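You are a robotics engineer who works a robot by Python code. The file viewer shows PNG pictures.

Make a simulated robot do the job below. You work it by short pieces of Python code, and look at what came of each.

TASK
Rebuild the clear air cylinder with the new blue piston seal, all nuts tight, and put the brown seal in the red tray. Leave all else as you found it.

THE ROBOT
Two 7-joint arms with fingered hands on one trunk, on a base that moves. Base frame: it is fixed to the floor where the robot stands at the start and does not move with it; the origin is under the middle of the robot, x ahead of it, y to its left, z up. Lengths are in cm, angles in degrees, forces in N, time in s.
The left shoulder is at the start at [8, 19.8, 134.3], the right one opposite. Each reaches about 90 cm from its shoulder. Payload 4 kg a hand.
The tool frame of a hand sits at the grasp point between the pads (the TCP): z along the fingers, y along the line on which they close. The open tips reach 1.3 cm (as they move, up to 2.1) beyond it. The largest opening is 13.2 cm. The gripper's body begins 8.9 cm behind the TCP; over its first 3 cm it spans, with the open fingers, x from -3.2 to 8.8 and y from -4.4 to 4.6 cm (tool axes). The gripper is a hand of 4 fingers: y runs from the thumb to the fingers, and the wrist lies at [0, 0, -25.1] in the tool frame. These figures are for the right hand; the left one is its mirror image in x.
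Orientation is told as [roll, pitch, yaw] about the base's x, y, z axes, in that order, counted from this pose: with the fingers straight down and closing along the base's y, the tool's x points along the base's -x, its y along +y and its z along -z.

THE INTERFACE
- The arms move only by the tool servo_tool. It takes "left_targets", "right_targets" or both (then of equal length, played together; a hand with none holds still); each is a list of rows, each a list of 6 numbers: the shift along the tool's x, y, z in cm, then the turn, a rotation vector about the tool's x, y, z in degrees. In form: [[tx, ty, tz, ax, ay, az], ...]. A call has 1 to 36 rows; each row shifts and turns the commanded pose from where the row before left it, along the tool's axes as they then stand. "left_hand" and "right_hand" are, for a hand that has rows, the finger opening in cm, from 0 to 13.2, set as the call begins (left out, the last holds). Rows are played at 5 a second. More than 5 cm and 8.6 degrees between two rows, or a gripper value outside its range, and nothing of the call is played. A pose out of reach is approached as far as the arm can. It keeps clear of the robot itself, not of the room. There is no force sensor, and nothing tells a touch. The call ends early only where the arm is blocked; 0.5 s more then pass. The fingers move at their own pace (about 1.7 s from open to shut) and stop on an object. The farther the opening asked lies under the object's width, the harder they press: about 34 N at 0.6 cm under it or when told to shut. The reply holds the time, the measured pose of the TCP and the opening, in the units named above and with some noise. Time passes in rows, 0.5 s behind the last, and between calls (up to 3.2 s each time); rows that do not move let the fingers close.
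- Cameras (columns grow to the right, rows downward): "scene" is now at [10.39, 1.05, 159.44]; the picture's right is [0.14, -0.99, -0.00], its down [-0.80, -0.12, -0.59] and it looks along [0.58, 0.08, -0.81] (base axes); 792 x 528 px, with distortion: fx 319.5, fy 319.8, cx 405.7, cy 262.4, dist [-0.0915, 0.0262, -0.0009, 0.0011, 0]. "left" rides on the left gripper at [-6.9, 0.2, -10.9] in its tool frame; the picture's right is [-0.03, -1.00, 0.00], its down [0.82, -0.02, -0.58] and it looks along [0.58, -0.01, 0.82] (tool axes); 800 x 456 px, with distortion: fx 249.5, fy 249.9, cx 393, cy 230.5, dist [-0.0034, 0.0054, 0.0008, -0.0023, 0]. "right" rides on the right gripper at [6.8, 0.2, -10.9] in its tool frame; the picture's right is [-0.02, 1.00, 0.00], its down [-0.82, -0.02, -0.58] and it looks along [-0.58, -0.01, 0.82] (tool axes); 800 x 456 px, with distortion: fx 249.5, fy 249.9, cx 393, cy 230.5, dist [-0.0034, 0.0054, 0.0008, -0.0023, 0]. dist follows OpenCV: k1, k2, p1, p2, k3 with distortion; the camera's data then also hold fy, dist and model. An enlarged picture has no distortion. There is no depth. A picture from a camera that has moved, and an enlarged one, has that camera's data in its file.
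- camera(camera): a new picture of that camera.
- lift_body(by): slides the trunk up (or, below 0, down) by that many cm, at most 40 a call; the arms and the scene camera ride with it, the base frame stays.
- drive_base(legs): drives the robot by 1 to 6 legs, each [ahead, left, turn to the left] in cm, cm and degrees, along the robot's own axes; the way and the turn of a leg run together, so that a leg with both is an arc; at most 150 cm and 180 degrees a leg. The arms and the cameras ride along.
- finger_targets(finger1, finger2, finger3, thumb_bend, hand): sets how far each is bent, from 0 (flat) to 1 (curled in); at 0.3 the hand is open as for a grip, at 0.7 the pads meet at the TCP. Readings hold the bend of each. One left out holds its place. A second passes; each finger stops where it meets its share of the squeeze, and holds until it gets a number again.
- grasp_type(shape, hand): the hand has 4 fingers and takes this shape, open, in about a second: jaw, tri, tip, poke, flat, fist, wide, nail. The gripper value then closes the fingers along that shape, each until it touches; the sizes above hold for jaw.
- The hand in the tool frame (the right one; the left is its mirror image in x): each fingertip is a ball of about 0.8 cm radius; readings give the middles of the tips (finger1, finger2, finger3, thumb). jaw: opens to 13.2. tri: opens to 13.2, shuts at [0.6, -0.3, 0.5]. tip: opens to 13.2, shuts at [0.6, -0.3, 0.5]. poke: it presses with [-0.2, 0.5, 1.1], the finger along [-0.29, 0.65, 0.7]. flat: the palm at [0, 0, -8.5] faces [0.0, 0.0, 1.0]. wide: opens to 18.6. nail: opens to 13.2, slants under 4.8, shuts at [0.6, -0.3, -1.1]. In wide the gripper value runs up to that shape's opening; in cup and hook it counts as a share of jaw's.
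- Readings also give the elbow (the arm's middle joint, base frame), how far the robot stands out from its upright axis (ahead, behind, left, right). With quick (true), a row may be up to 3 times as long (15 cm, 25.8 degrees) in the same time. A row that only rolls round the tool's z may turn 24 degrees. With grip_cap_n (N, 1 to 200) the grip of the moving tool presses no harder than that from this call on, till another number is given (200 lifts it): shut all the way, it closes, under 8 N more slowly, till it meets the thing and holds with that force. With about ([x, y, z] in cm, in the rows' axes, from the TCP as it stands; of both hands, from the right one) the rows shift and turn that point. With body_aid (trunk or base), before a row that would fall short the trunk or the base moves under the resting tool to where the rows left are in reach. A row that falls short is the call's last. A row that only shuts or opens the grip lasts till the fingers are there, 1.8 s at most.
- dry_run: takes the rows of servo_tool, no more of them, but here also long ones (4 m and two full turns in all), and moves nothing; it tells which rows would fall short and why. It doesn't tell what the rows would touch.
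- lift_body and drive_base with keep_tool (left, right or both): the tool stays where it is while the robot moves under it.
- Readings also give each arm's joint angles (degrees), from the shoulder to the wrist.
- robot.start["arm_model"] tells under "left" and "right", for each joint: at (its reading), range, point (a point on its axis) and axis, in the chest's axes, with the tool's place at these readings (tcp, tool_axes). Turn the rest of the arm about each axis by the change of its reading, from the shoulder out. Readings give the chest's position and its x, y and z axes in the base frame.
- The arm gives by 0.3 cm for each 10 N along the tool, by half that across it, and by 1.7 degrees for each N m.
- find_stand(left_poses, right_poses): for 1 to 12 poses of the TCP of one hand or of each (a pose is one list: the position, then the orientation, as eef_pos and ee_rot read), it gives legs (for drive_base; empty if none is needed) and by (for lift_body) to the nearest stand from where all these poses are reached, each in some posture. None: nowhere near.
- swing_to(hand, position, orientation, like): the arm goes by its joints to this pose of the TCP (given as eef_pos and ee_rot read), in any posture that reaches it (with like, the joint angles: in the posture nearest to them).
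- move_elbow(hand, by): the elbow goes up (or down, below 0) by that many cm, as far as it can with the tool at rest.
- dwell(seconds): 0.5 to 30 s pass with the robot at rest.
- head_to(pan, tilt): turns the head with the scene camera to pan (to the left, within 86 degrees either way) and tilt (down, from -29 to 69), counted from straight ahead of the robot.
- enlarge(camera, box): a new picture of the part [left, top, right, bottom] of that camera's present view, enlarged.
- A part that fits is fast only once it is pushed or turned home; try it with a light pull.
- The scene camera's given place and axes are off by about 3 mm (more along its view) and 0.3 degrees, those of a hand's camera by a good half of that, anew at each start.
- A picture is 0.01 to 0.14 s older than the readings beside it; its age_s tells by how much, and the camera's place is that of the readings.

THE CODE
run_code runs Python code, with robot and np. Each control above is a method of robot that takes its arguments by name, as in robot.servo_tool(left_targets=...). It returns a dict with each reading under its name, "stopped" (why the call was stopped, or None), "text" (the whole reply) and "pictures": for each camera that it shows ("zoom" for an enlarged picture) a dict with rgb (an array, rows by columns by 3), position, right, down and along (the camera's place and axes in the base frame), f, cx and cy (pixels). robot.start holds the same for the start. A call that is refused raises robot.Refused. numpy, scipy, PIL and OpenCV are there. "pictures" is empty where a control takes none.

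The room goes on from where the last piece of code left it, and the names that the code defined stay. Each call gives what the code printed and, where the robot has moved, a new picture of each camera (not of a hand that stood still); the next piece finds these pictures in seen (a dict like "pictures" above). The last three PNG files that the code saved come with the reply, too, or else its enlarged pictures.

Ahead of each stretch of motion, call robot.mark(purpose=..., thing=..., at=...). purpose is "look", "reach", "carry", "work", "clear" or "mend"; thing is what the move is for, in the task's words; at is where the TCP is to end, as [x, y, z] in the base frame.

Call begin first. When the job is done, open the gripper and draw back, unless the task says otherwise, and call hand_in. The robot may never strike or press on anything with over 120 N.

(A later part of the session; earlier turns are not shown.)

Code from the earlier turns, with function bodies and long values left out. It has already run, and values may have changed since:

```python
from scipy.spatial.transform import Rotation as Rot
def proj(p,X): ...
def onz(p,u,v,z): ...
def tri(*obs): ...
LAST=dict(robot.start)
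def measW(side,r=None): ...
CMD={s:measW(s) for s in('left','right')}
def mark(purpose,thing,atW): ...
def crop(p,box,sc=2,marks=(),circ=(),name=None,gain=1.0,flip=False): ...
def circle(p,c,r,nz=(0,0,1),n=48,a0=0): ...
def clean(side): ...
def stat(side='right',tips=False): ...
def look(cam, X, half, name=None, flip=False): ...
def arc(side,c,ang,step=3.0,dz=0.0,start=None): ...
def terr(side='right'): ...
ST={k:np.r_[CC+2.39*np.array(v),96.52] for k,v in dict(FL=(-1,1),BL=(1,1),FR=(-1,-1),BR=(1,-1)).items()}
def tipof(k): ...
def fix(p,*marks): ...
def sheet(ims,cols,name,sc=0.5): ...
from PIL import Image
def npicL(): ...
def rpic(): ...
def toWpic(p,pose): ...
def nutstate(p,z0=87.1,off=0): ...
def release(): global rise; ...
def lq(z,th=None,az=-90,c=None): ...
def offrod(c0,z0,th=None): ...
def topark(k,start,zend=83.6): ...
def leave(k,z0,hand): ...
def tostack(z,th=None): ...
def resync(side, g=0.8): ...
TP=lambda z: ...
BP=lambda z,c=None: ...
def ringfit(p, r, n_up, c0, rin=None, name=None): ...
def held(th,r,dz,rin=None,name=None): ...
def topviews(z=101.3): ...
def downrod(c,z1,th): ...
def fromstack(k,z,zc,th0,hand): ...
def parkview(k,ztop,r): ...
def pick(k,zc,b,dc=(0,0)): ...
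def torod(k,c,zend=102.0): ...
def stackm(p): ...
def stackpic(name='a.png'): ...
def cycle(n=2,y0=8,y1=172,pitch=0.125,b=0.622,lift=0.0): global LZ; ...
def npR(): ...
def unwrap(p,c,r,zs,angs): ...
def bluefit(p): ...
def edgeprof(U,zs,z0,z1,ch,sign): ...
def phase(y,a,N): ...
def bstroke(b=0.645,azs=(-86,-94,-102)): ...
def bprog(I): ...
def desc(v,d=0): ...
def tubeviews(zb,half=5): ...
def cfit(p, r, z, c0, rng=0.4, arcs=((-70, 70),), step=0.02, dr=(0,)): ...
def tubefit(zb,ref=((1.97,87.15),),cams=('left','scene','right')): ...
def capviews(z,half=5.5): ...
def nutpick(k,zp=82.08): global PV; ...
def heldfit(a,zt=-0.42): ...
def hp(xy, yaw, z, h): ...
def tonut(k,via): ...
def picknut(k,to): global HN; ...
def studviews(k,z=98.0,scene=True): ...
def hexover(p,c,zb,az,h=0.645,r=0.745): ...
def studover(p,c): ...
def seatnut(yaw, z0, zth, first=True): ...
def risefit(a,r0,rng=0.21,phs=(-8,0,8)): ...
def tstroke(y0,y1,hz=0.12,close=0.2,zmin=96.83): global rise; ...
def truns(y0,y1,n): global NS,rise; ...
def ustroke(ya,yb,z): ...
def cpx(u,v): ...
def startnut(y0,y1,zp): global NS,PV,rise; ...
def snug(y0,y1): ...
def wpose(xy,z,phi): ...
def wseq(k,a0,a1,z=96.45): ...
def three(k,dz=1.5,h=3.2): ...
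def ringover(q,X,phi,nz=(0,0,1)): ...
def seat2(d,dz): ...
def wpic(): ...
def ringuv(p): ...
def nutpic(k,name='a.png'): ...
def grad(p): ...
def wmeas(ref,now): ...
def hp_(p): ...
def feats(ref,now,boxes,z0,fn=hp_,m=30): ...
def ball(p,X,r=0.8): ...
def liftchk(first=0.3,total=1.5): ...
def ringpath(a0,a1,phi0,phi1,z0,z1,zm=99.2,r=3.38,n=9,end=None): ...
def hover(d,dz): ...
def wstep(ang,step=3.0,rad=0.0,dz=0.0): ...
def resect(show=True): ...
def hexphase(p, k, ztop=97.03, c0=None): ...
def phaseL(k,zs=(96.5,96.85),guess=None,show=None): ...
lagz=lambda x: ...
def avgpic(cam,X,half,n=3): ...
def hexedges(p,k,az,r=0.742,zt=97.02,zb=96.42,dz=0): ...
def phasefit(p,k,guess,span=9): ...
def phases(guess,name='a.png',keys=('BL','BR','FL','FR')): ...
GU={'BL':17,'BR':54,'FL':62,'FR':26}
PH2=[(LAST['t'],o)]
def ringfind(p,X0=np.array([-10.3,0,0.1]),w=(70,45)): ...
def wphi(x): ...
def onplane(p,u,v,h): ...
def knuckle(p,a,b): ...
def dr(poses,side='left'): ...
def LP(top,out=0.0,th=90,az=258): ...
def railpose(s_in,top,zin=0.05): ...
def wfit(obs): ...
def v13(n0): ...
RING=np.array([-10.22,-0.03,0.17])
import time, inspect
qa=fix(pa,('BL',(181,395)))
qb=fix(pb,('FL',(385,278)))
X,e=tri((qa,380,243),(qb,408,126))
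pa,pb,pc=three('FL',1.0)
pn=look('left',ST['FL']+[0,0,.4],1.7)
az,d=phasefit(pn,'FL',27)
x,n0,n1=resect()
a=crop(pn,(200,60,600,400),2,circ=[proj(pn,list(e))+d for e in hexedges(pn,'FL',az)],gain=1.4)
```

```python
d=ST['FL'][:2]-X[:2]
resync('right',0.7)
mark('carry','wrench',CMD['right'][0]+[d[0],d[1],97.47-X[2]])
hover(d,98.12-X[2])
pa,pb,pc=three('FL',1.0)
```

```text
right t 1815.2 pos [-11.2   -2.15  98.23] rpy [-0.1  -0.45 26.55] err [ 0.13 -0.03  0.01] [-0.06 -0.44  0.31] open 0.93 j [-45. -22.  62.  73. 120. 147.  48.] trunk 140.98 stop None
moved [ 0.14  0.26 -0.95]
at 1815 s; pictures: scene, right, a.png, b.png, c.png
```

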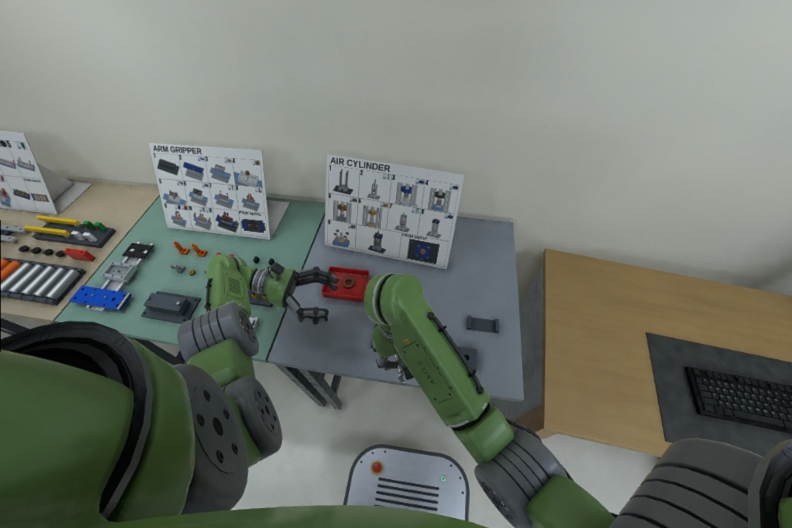

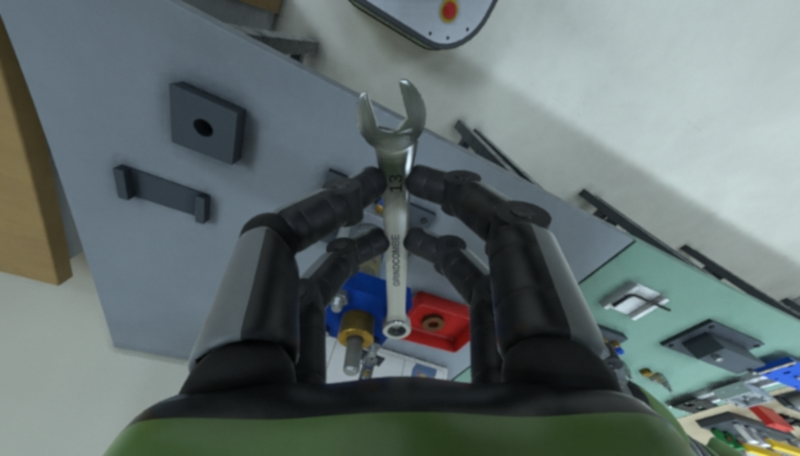

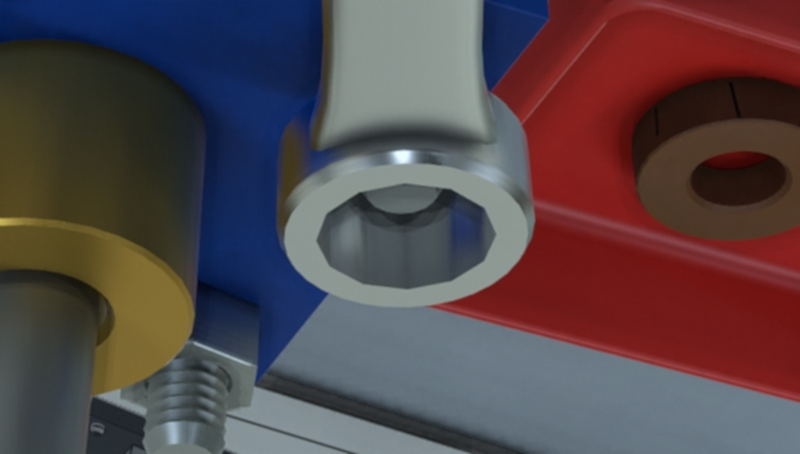

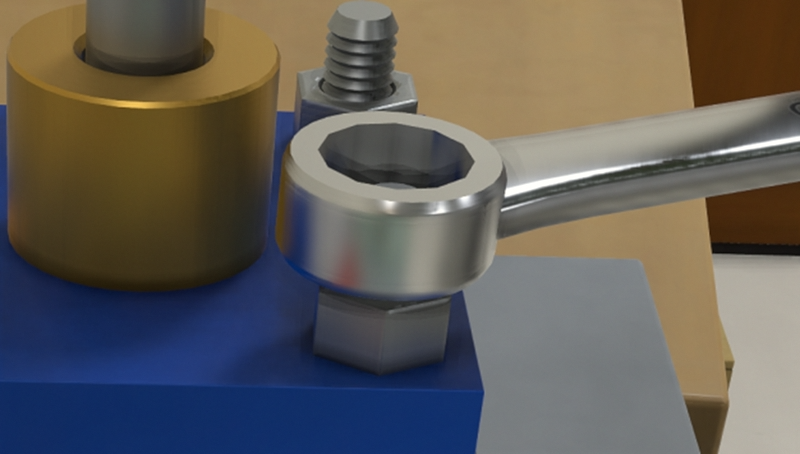

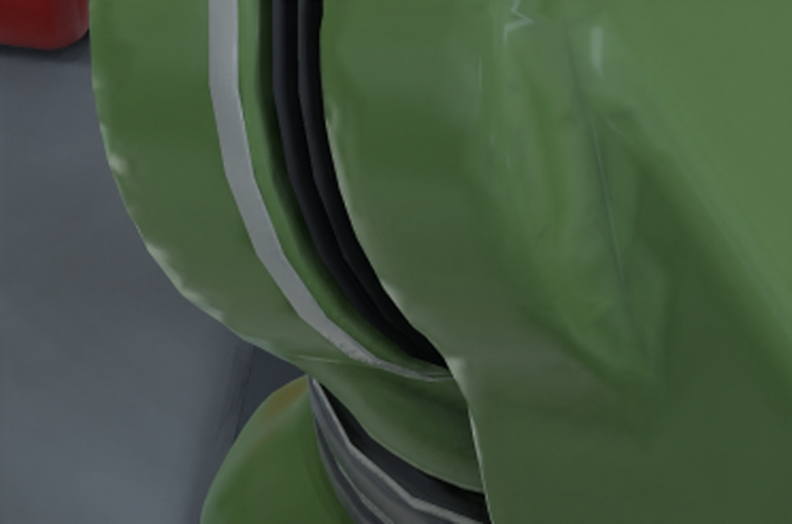

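```python
print(proj(pb,tipof('FL')),proj(pb,tipof('FR')),proj(pa,tipof('FL')),proj(pa,tipof('BL')))
qa=fix(pa,('FL',(404,192)));qb=fix(pb,('FR',(363,9)))
X,e=tri((qa,406,236),(qb,397,156));print(X,e,ST['FL'][:2]-X[:2])
A=crop(pa,(260,120,560,330),3,circ=ringover(qa,X,25.7)+[circle(qa,tipof('FL'),0.28,np.array([0,0,1.]))],gain=1.3)
B=crop(pb,(250,90,550,390),3,circ=ringover(qb,X,25.7)+[circle(qb,tipof('FL'),0.28,np.array([0,0,1.]))]+[proj(qb,list(e)) for e in hexedges(qb,'FL',25.75)],gain=1.3)
A.save('a.png');B.save('b.png')
```

```text
[402.97 194.86] [369.87   9.63] [397.54 169.77] [181.71 439.61]
[-2.3   2.17 98.17] [0.01, 0.01] [-0.05 -0.04]
at 1815 s; pictures: a.png, b.png
```

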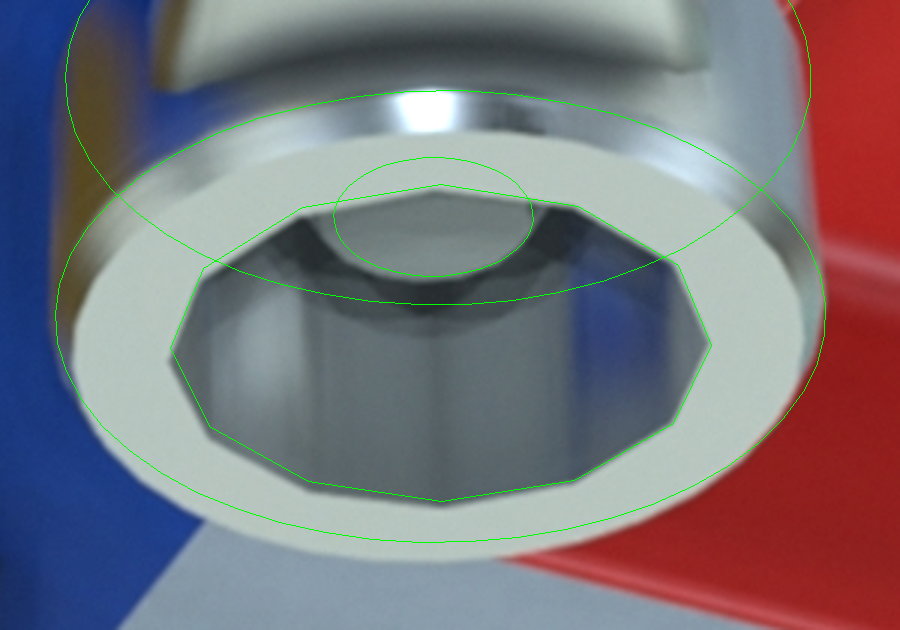

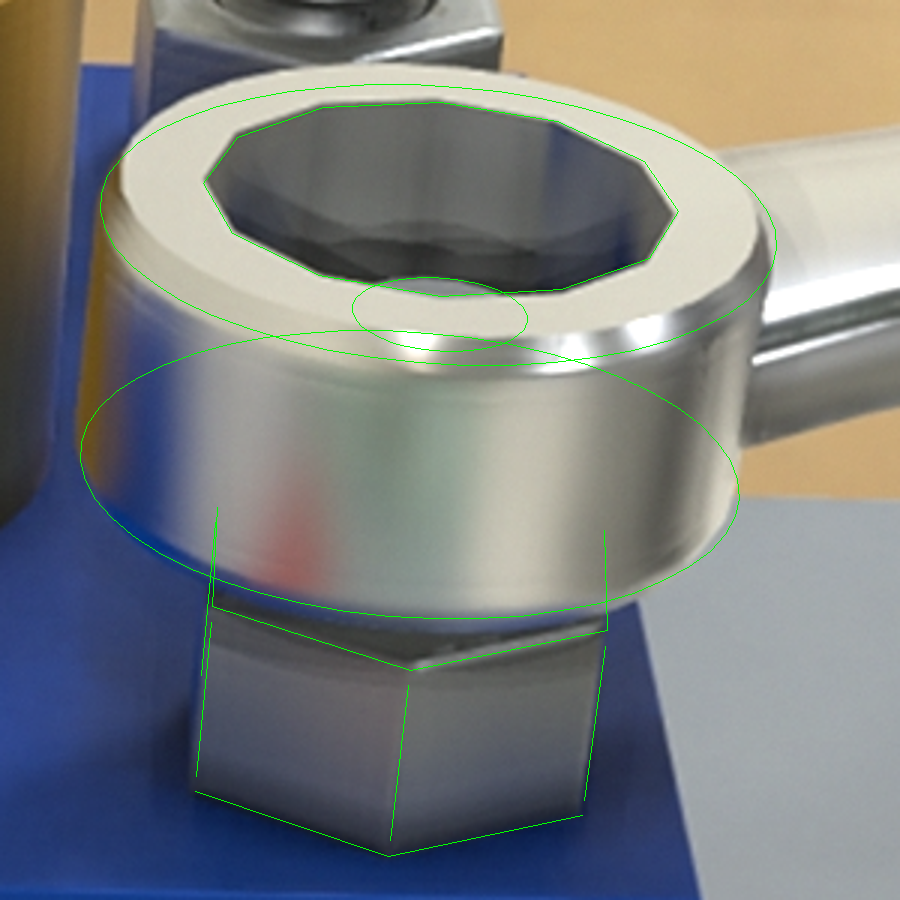

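```python
seat2([-0.04,-0.035],97.47-X[2])
x,n0,n1=resect();print('lag',lagz(x))
pa,pb,pc=three('FL',1.0)
```

```text
right t 1816.6 pos [-11.24  -2.15  97.57] rpy [-0.08 -0.34 26.59] err [0.13 0.   0.06] [-0.08 -0.33  0.35] open 0.93 j [-45. -22.  61.  74. 121. 146.  50.] trunk 140.98 stop None
  tips [[1.78, 1.33, 0.52], [-1.79, 1.08, 0.52], [-1.78, -1.12, 0.35], [1.8, -1.07, 0.38]] [0.67, 0.68, 0.69, 0.67]
(array([-0.12, -0.06, -0.06]), array([ 0.22, -0.26, -0.35]))
scores [0.98, 0.97, 0.92, 0.89, 0.94, 0.94, 1] res [ 0.3  0.   0.2 -0.1 -0.1  0.1 -0.3  0.1 -0.3 -0.1 -0.6 -0.1  0.7  0. ]
shift [ 0.04 -0.05 -0.04] pitch,yaw [ 0.1  -0.73] ring [-10.35  -0.08   0.18]
lag 0.0066838507739049036
at 1817 s; pictures: scene, right, a.png, b.png, c.png
```

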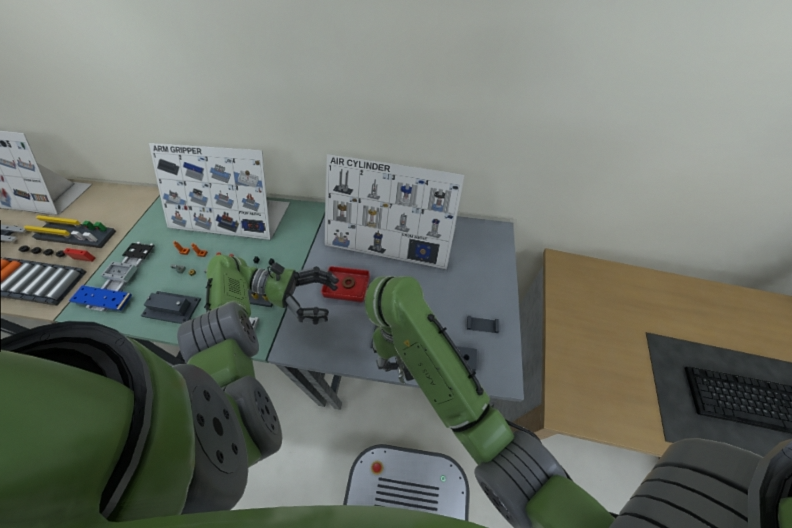

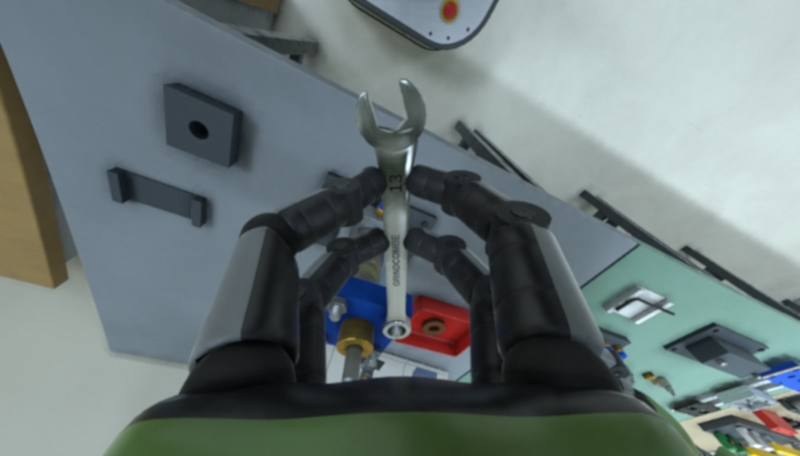

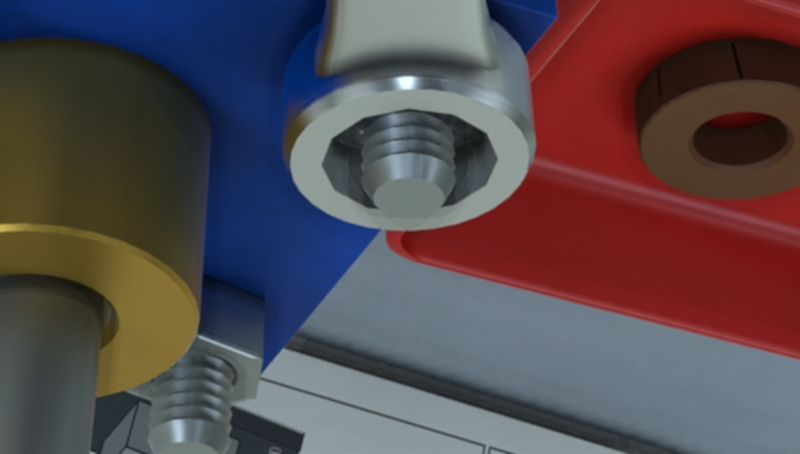

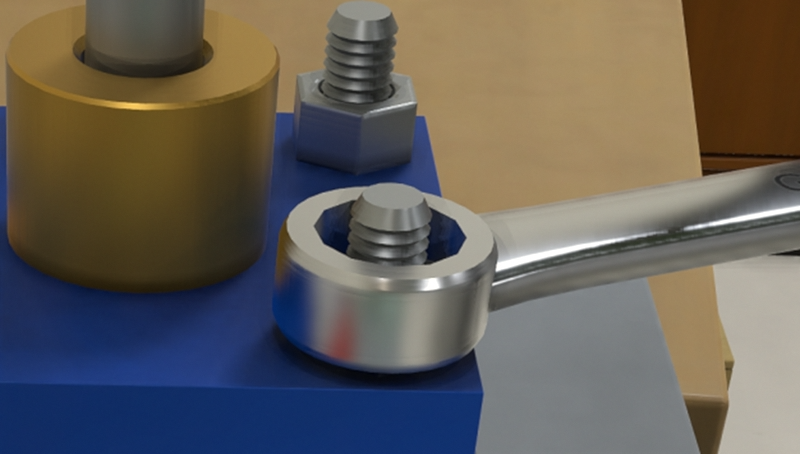

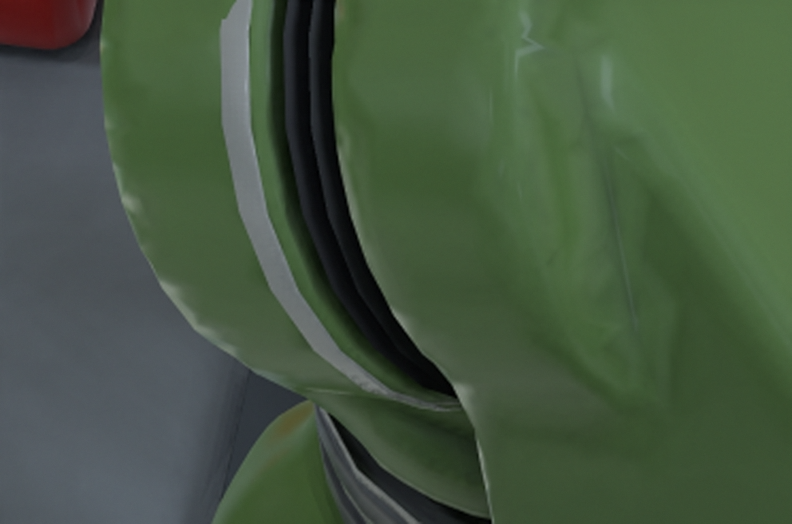

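```python
PL,RL=clean('left');print('left tips W',[np.round(PL+RL@np.array(t),1) for t in LAST['left_fingertips']])
resync('right',0.8)
c,Rc=CMD['right'];piv=(c+Rc@RING)[:2].copy();print('piv',piv,ST['FL'][:2])
Pend=arc('right',piv,-41,3)[-1][0];print(Pend)
mark('work','nut on the air cylinder',Pend)
em,x=wstep(-13,3.0);print(em,wphi(x),lagz(x))
```

```text
left tips W [array([ 4.8, 16.3, 99.4]), array([ 4.7, 17.2, 96. ]), array([-3.9, 17.3, 96. ]), array([-4. , 16.4, 99.5])]
piv [-2.12  2.4 ] [-2.35  2.13]
[-12.01   4.98  97.55]
phi cmd -166.5 e [ 0.01 -0.55  0.06] e2 [-0.02 -0.44  0.01] r [ 0.18  0.03 -0.17] tips [1.0, 1.02, -1.12, -1.38]
shift [ 0.02 -0.22 -0.07] pitch,yaw [ 0.47 -3.79] ring [-10.36   0.32   0.22]
[-0.01 -0.49  0.03] -163.90984653594666 0.04755302080911364
at 1818 s; pictures: scene, right, 4031_zoom.png, 4032_zoom.png
```

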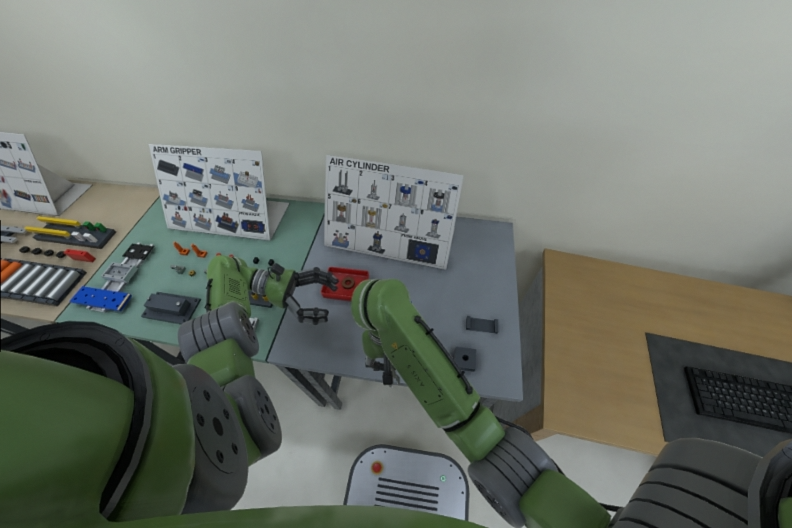

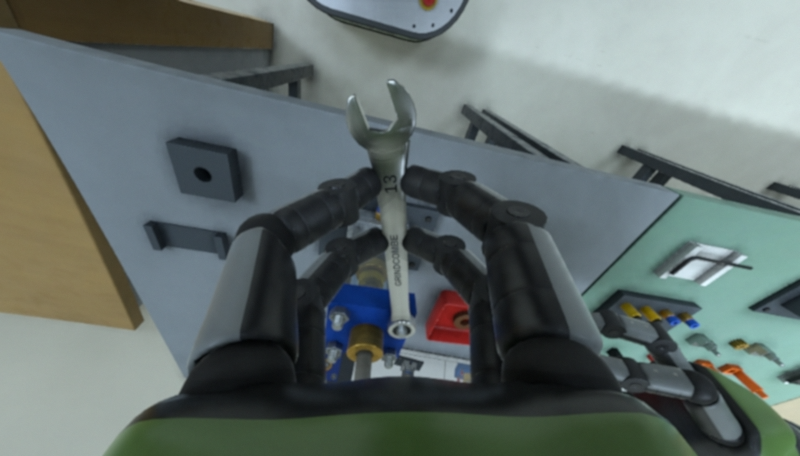

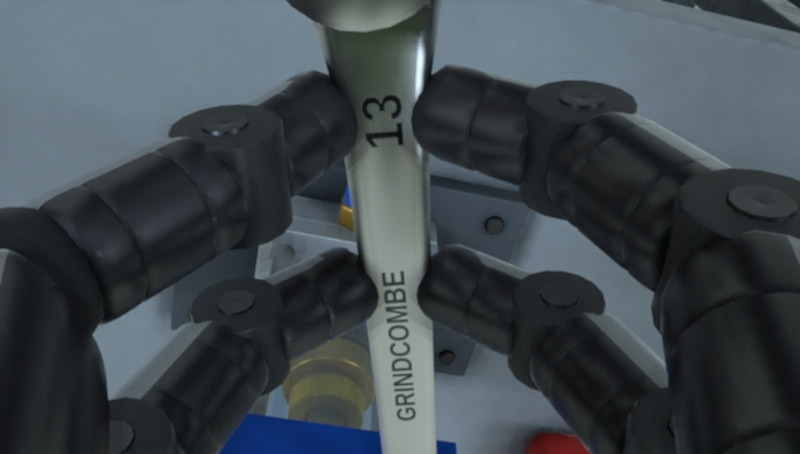

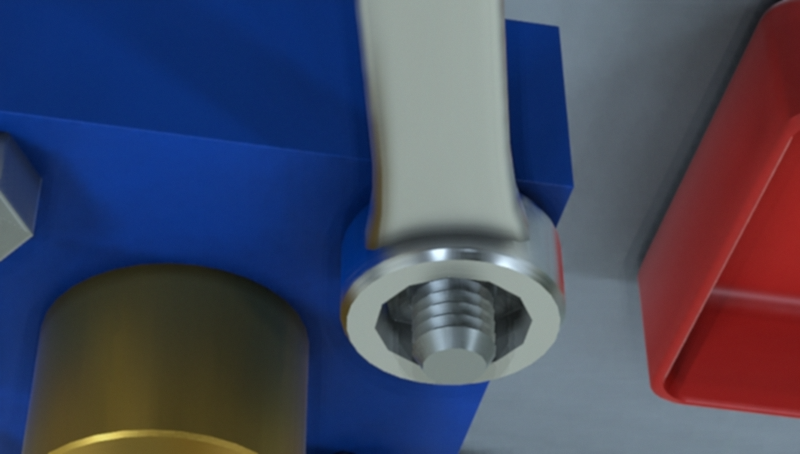

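```python
em,x=wstep(-12,3.0);print(em,wphi(x),lagz(x))
if em[1]>-0.66 and -0.17<x[2]<0.08 and min(abs(t[1]) for t in LAST['right_fingertips'])>0.8:
    em,x=wstep(-9,3.0,rad=float(np.clip(em[0],-.15,.15))*0.7);print(em,wphi(x),lagz(x))
```

```text
phi cmd -178.5 e [-0.05 -0.54  0.08] e2 [-0.05 -0.55 -0.03] r [ 0.39  0.23 -0.25] tips [0.97, 1.02, -1.19, -1.38]
shift [ 0.03 -0.24 -0.07] pitch,yaw [ 0.34 -4.23] ring [-10.34   0.37   0.19]
[-0.05 -0.54  0.03] -175.3991623260771 0.024863220892069826
phi cmd -187.5 e [ 0.05 -0.62  0.15] e2 [ 0.09 -0.55  0.14] r [ 0.14  0.4  -0.21] tips [0.97, 1.02, -1.19, -1.38]
shift [ 0.03 -0.25 -0.05] pitch,yaw [ 0.08 -4.17] ring [-10.34   0.35   0.16]
[ 0.07 -0.59  0.15] -184.48864259199104 -0.009844463536431758
at 1820 s; pictures: scene, right, 4037_zoom.png, 4040_zoom.png, 4041_zoom.png
```

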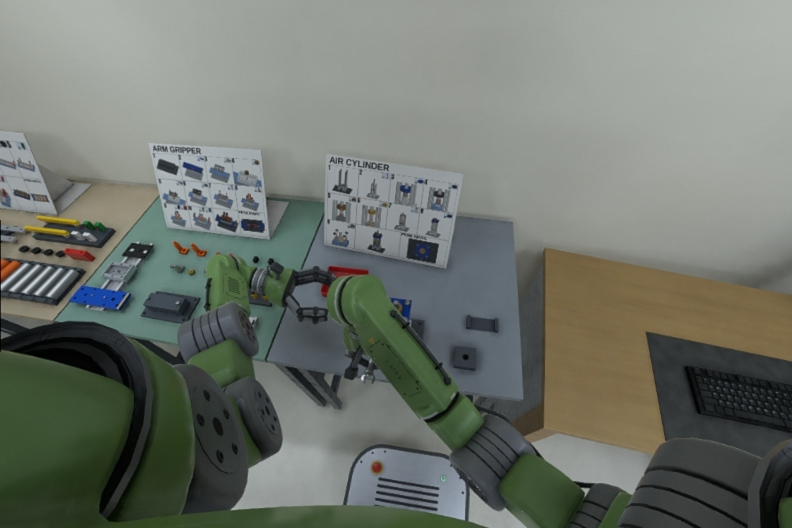

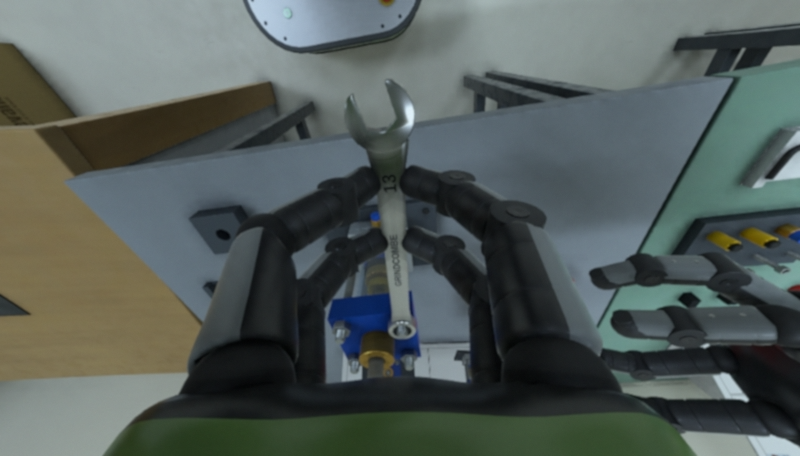

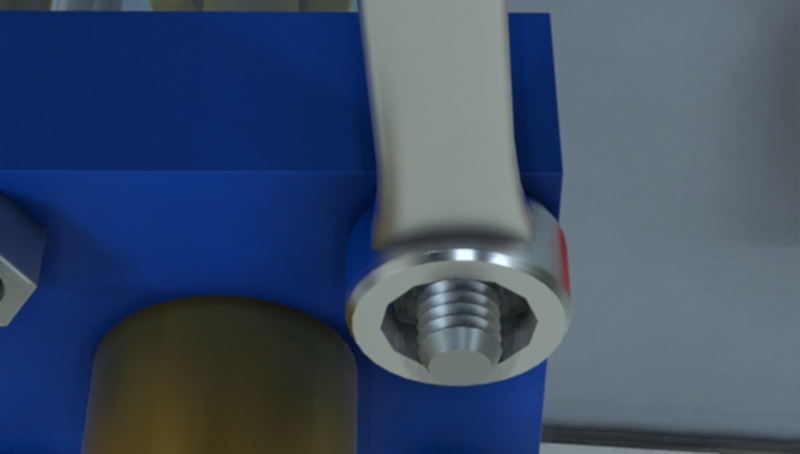

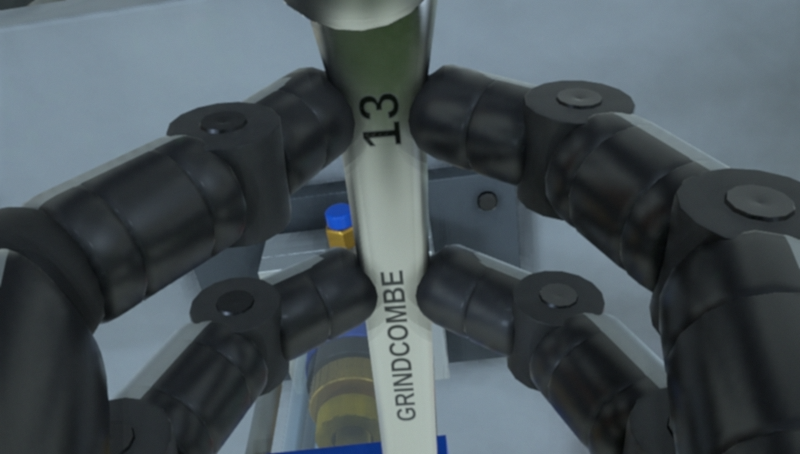

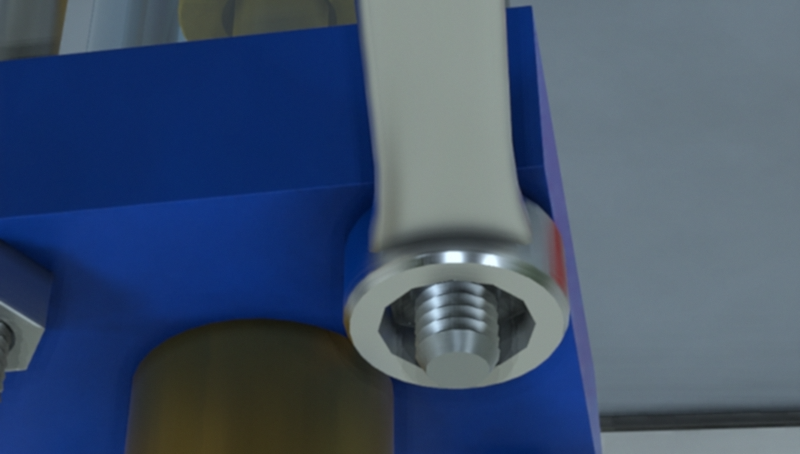

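```python
em,x=wstep(-4.5,2.3);print(em,wphi(x),lagz(x))
for i in range(3):
    if em[1]>-0.69 and -0.17<x[2]<0.08 and min(abs(t[1]) for t in LAST['right_fingertips'])>0.8:
        em,x=wstep(-2.3,2.3);print(em,wphi(x),lagz(x))
    else: break
```

```text
phi cmd -192.0 e [-0.14 -0.96  0.06] e2 [-0.15 -0.88  0.09] r [ 0.48  0.2  -0.42] tips [0.71, 1.05, -1.19, -1.6]
shift [ 0.03 -0.37 -0.08] pitch,yaw [ 0.2  -6.69] ring [-10.31   0.68   0.16]
[-0.14 -0.92  0.07] -186.2684912976509 -0.014052349297741795
at 1821 s; pictures: scene, right, 4045_zoom.png, 4046_zoom.png
```

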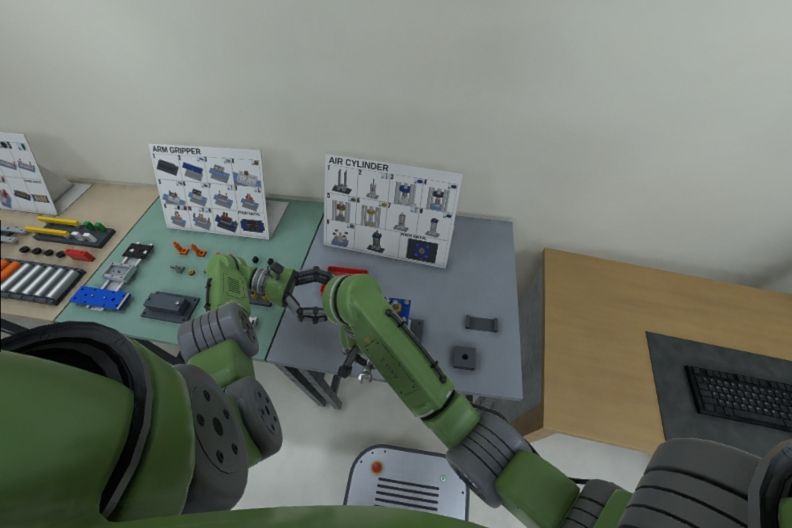

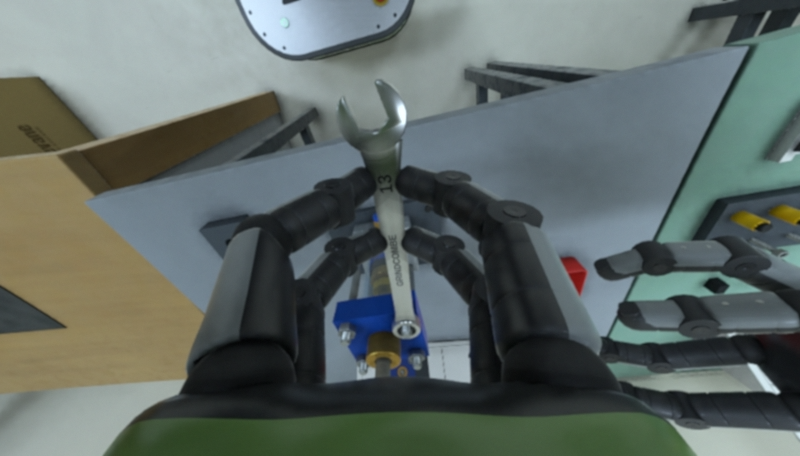

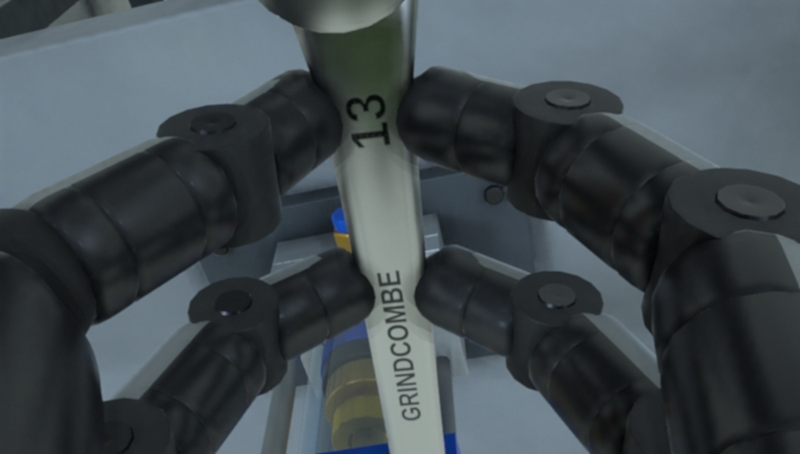

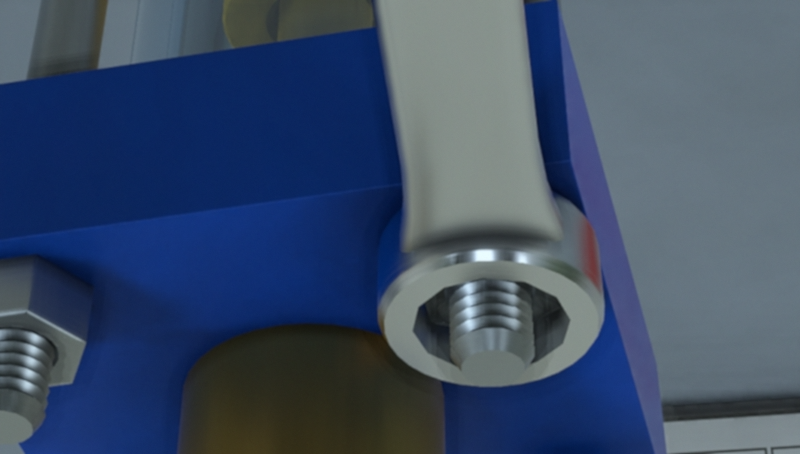

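```python
em,x=wstep(8.8,3.0);print(em,wphi(x),lagz(x))
pa,pb,pc=three('FL',1.0)
```

```text
phi cmd -183.2 e [-0.   -0.04  0.22] e2 [0.02 0.1  0.11] r [-0.01  0.03  0.39] tips [1.16, 1.05, -1.18, -1.38]
shift [ 0.03 -0.24 -0.06] pitch,yaw [ 0.38 -1.82] ring [-10.36  -0.06   0.21]
[0.01 0.03 0.16] -183.14392561434778 0.04350180699519793
at 1822 s; pictures: scene, right, left, a.png, b.png, c.png
```

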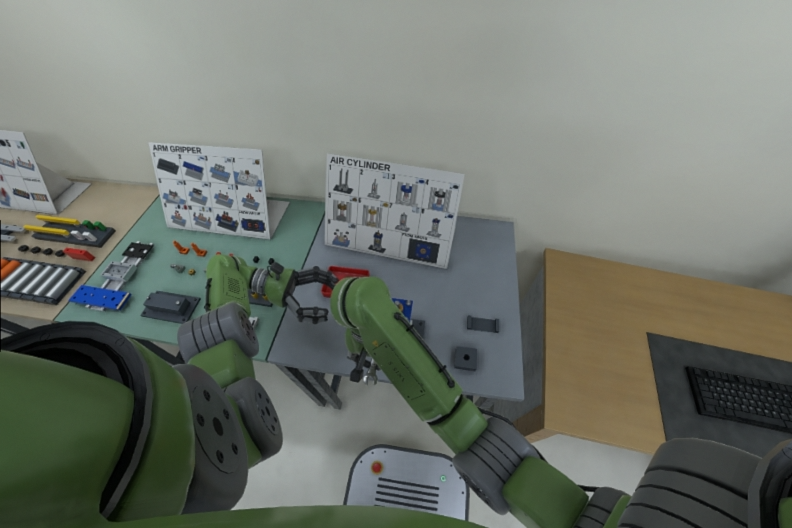

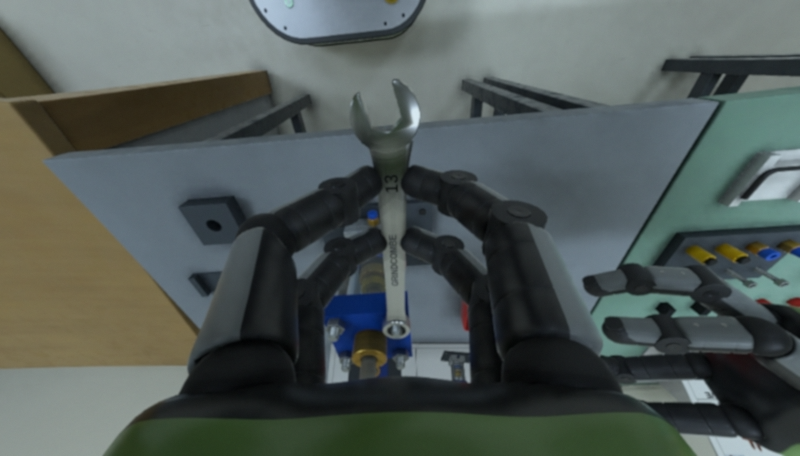

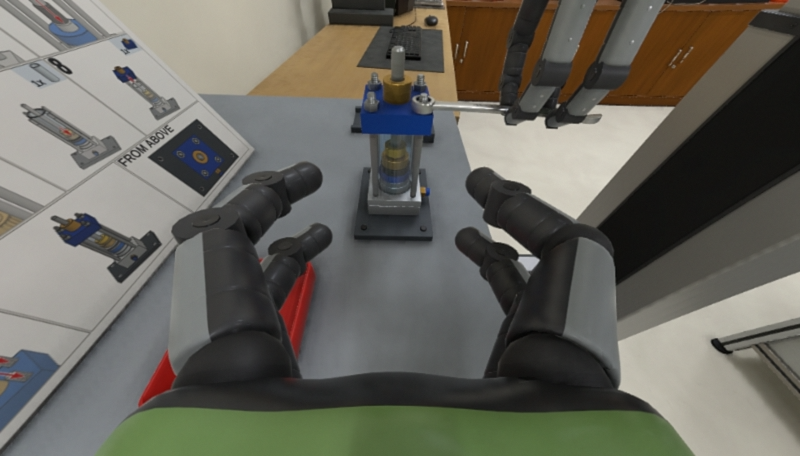

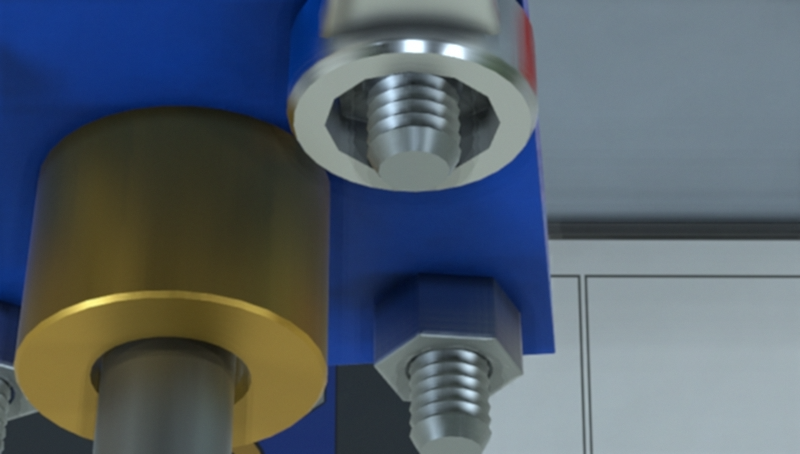

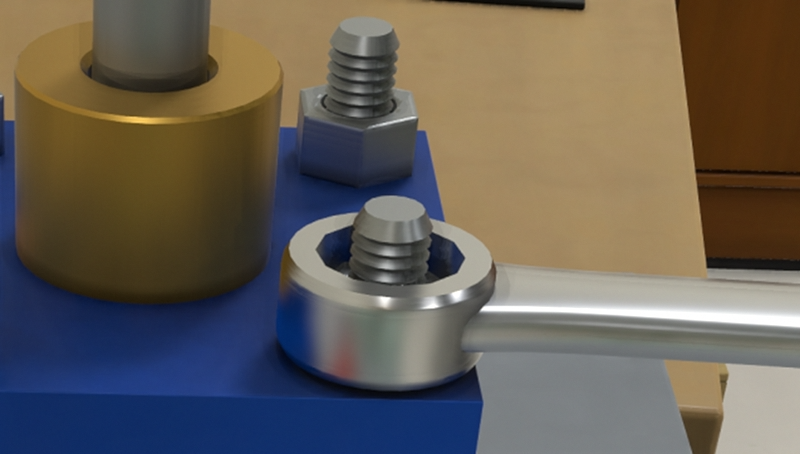

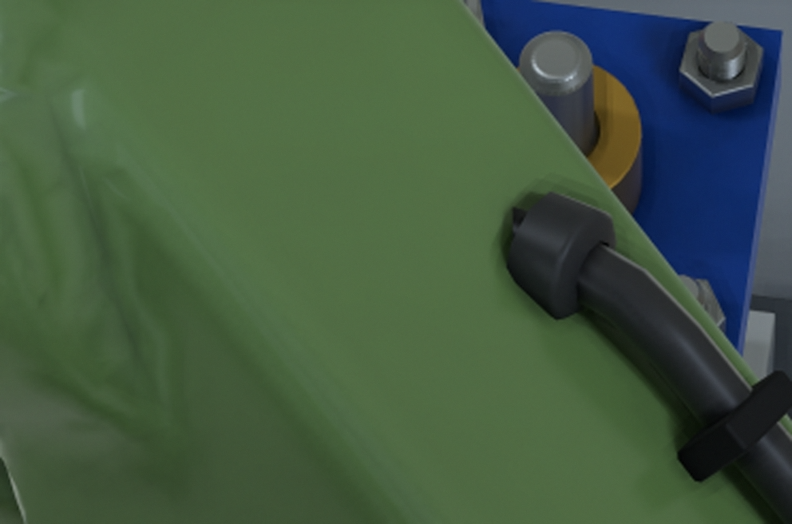

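```python
mark('carry','wrench',CMD['right'][0]+[0,0,2.4])
ok=liftchk(0.3,2.4);print(ok);stat('right',True)
print(PH2,GU)
GU=dict(BL=18.5,BR=55,FR=31,FL=57)
PH3,pics=phases(GU);print(PH3,LAST['t'])
```

```text
shift [ 0.03 -0.24 -0.06] pitch,yaw [ 0.38 -1.82] ring [-10.36  -0.06   0.21]
shift [ 0.05 -0.24 -0.08] pitch,yaw [ 1.56 -1.91] ring [-10.34  -0.04   0.4 ]
ring lag 0.18 (array([-0.05, -0.1 ,  0.17]), array([0.02, 0.15, 0.26]))
False
right t 1822.8 pos [-12.25   2.89  97.68] rpy [-0.06 -0.16 -3.44] err [ 0.05 -0.1  -0.17] [-0.01  0.15 -0.26] open 0.98 j [-51. -11.  51.  74. 117. 151.  82.] trunk 140.65 stop None
  tips [[1.84, 1.03, 0.42], [-1.84, 1.05, 0.41], [-1.79, -1.18, 0.48], [1.98, -1.38, 0.43]] [0.69, 0.69, 0.68, 0.66]
[(1771.9, {'BL': [18.25, 18.25], 'BR': [55.0, 54.25], 'FL': [63.0, 64.5], 'FR': [30.25, 30.75]})] {'BL': 17, 'BR': 54, 'FL': 62, 'FR': 26}
{'BL': [19.5, 13.0], 'BR': [55.25, 55.0], 'FL': [62.75, 57.5], 'FR': [31.0, 28.0]} 1822.8
at 1823 s; pictures: scene, a.png
```

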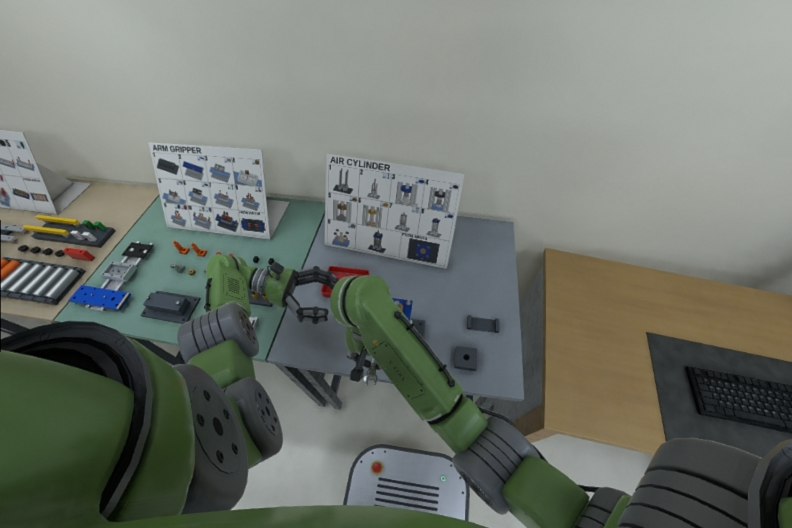

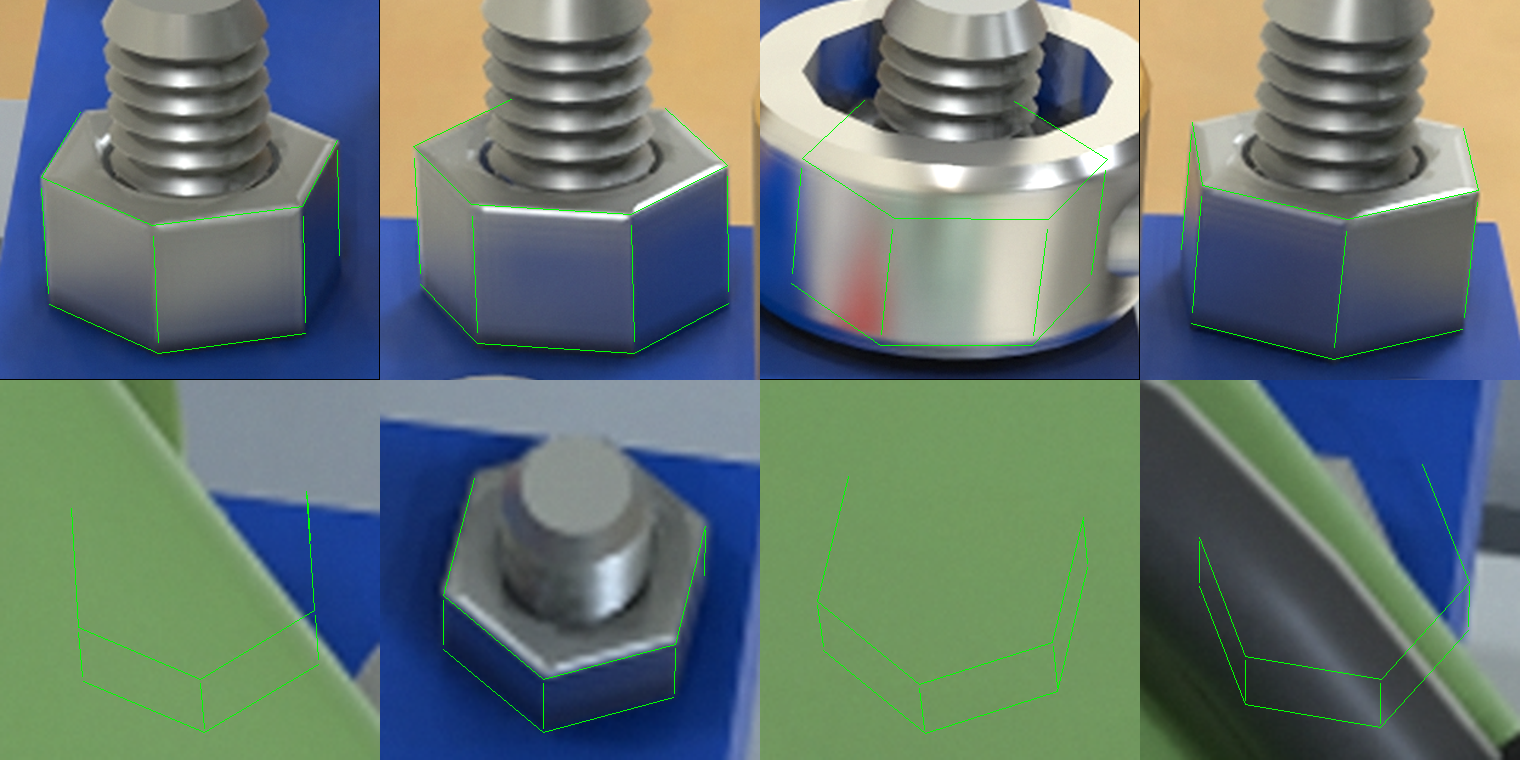

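```python
pa=look('right',ST['FL']+[0,0,1.0],1.5,'a.png');pb=look('left',ST['FL']+[0,0,0.7],1.9,'b.png')
x,n0,n1=resect();Image.fromarray(n0['rgb']).save('c.png')
print(wphi(x),terr())
E=[]
c,Rc=CMD['right']
for i in range(4):
    P2,R2=measW('right');E.append(np.r_[Rc.T@(P2-c),np.degrees(Rot.from_matrix(Rc.T@R2).as_rotvec())])
print(np.array(E))
```

```text
scores [0.96, 0.93, 0.92, 0.9, 0.86, 0.91, 1] res [ 0.2 -0.1  0.2 -0.  -0.1  0.3 -0.3  0.1 -0.  -0.1 -0.5 -0.4  0.5  0.1]
shift [ 0.05 -0.24 -0.08] pitch,yaw [ 1.56 -1.91] ring [-10.34  -0.04   0.4 ]
-182.93016324652567 (array([-0.05, -0.1 ,  0.17]), array([0.02, 0.15, 0.26]))
[[ 0.16 -0.01  0.1  -0.04  0.21  0.32]
 [ 0.16 -0.01  0.1  -0.04  0.21  0.32]
 [ 0.16 -0.01  0.1  -0.04  0.21  0.32]
 [ 0.16 -0.01  0.1  -0.04  0.21  0.32]]
at 1823 s; pictures: a.png, b.png, c.png
```

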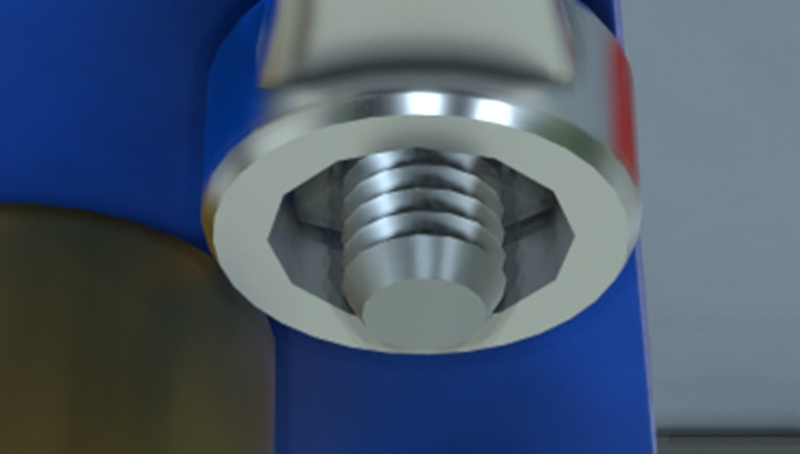

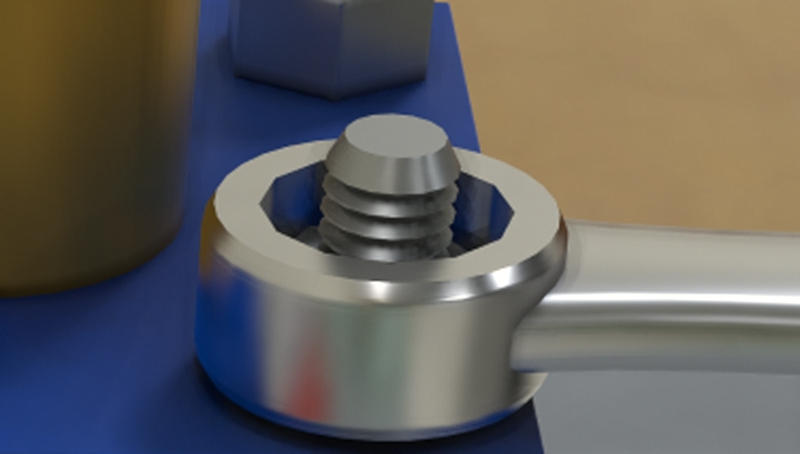

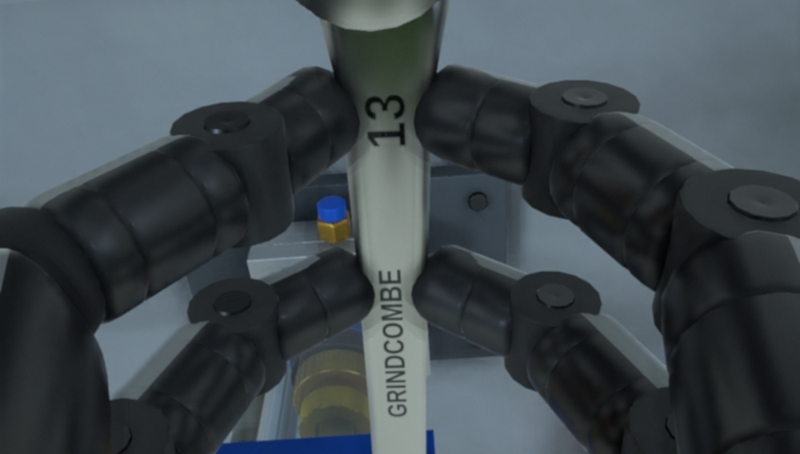

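```python
qa=fix(pa,('FL',(424.5,314)));qb=fix(pb,('FL',(396,136)))
X,e=tri((qa,421,238),(qb,388,208));print(X,e,X[:2]-ST['FL'][:2])
for uv in [(297,222),(557,207)]:
    V=onz(qa,*uv,97.02);dd=V[:2]-ST['FL'][:2];print(V,np.linalg.norm(dd),np.degrees(np.arctan2(dd[1],dd[0])))
for uv in [(268,238),(574,236),(287,280),(558,277),(285,195),(556,193)]:
    V=onz(qa,*uv,X[2]);dd=V[:2]-X[:2];print('ring',np.linalg.norm(dd),np.degrees(np.arctan2(dd[1],dd[0])))
A=crop(pa,(240,130,600,360),3.5,gain=1.8);A.save('a.png')
A=crop(pa,(240,130,600,360),3.5,circ=[circle(qa,X,0.75,n=12,a0=-183),circle(qa,[X[0],X[1],97.02],0.75,n=12,a0=-183),circle(qa,[*ST['FL'][:2],97.02],0.742,n=6,a0=0),circle(qa,tipof('FL'),0.28)],gain=1.8);A.save('b.png')
B=crop(pb,(220,100,580,330),3.5,circ=[circle(qb,X,0.75,n=12,a0=-183),circle(qb,tipof('FL'),0.28)],gain=1.2);B.save('c.png')
```

```text
[-2.35  2.12 97.41] [0.0, 0.0] [-0.   -0.01]
[-1.96  1.47 97.02] 0.7705081259131684 -59.643363602223125
[-1.97  2.77 97.02] 0.7418440170265471 59.62271466928599
ring 0.7436354421060075 -94.94469450282428
ring 0.7435832775917482 86.39144043388421
ring 0.7426253405137073 -66.97713669208474
ring 0.7478133171589464 59.522501614788276
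ring 0.7433778683472334 -122.95981838422925
ring 0.7430592712539643 114.56983436681918
at 1823 s; pictures: a.png, b.png, c.png
```

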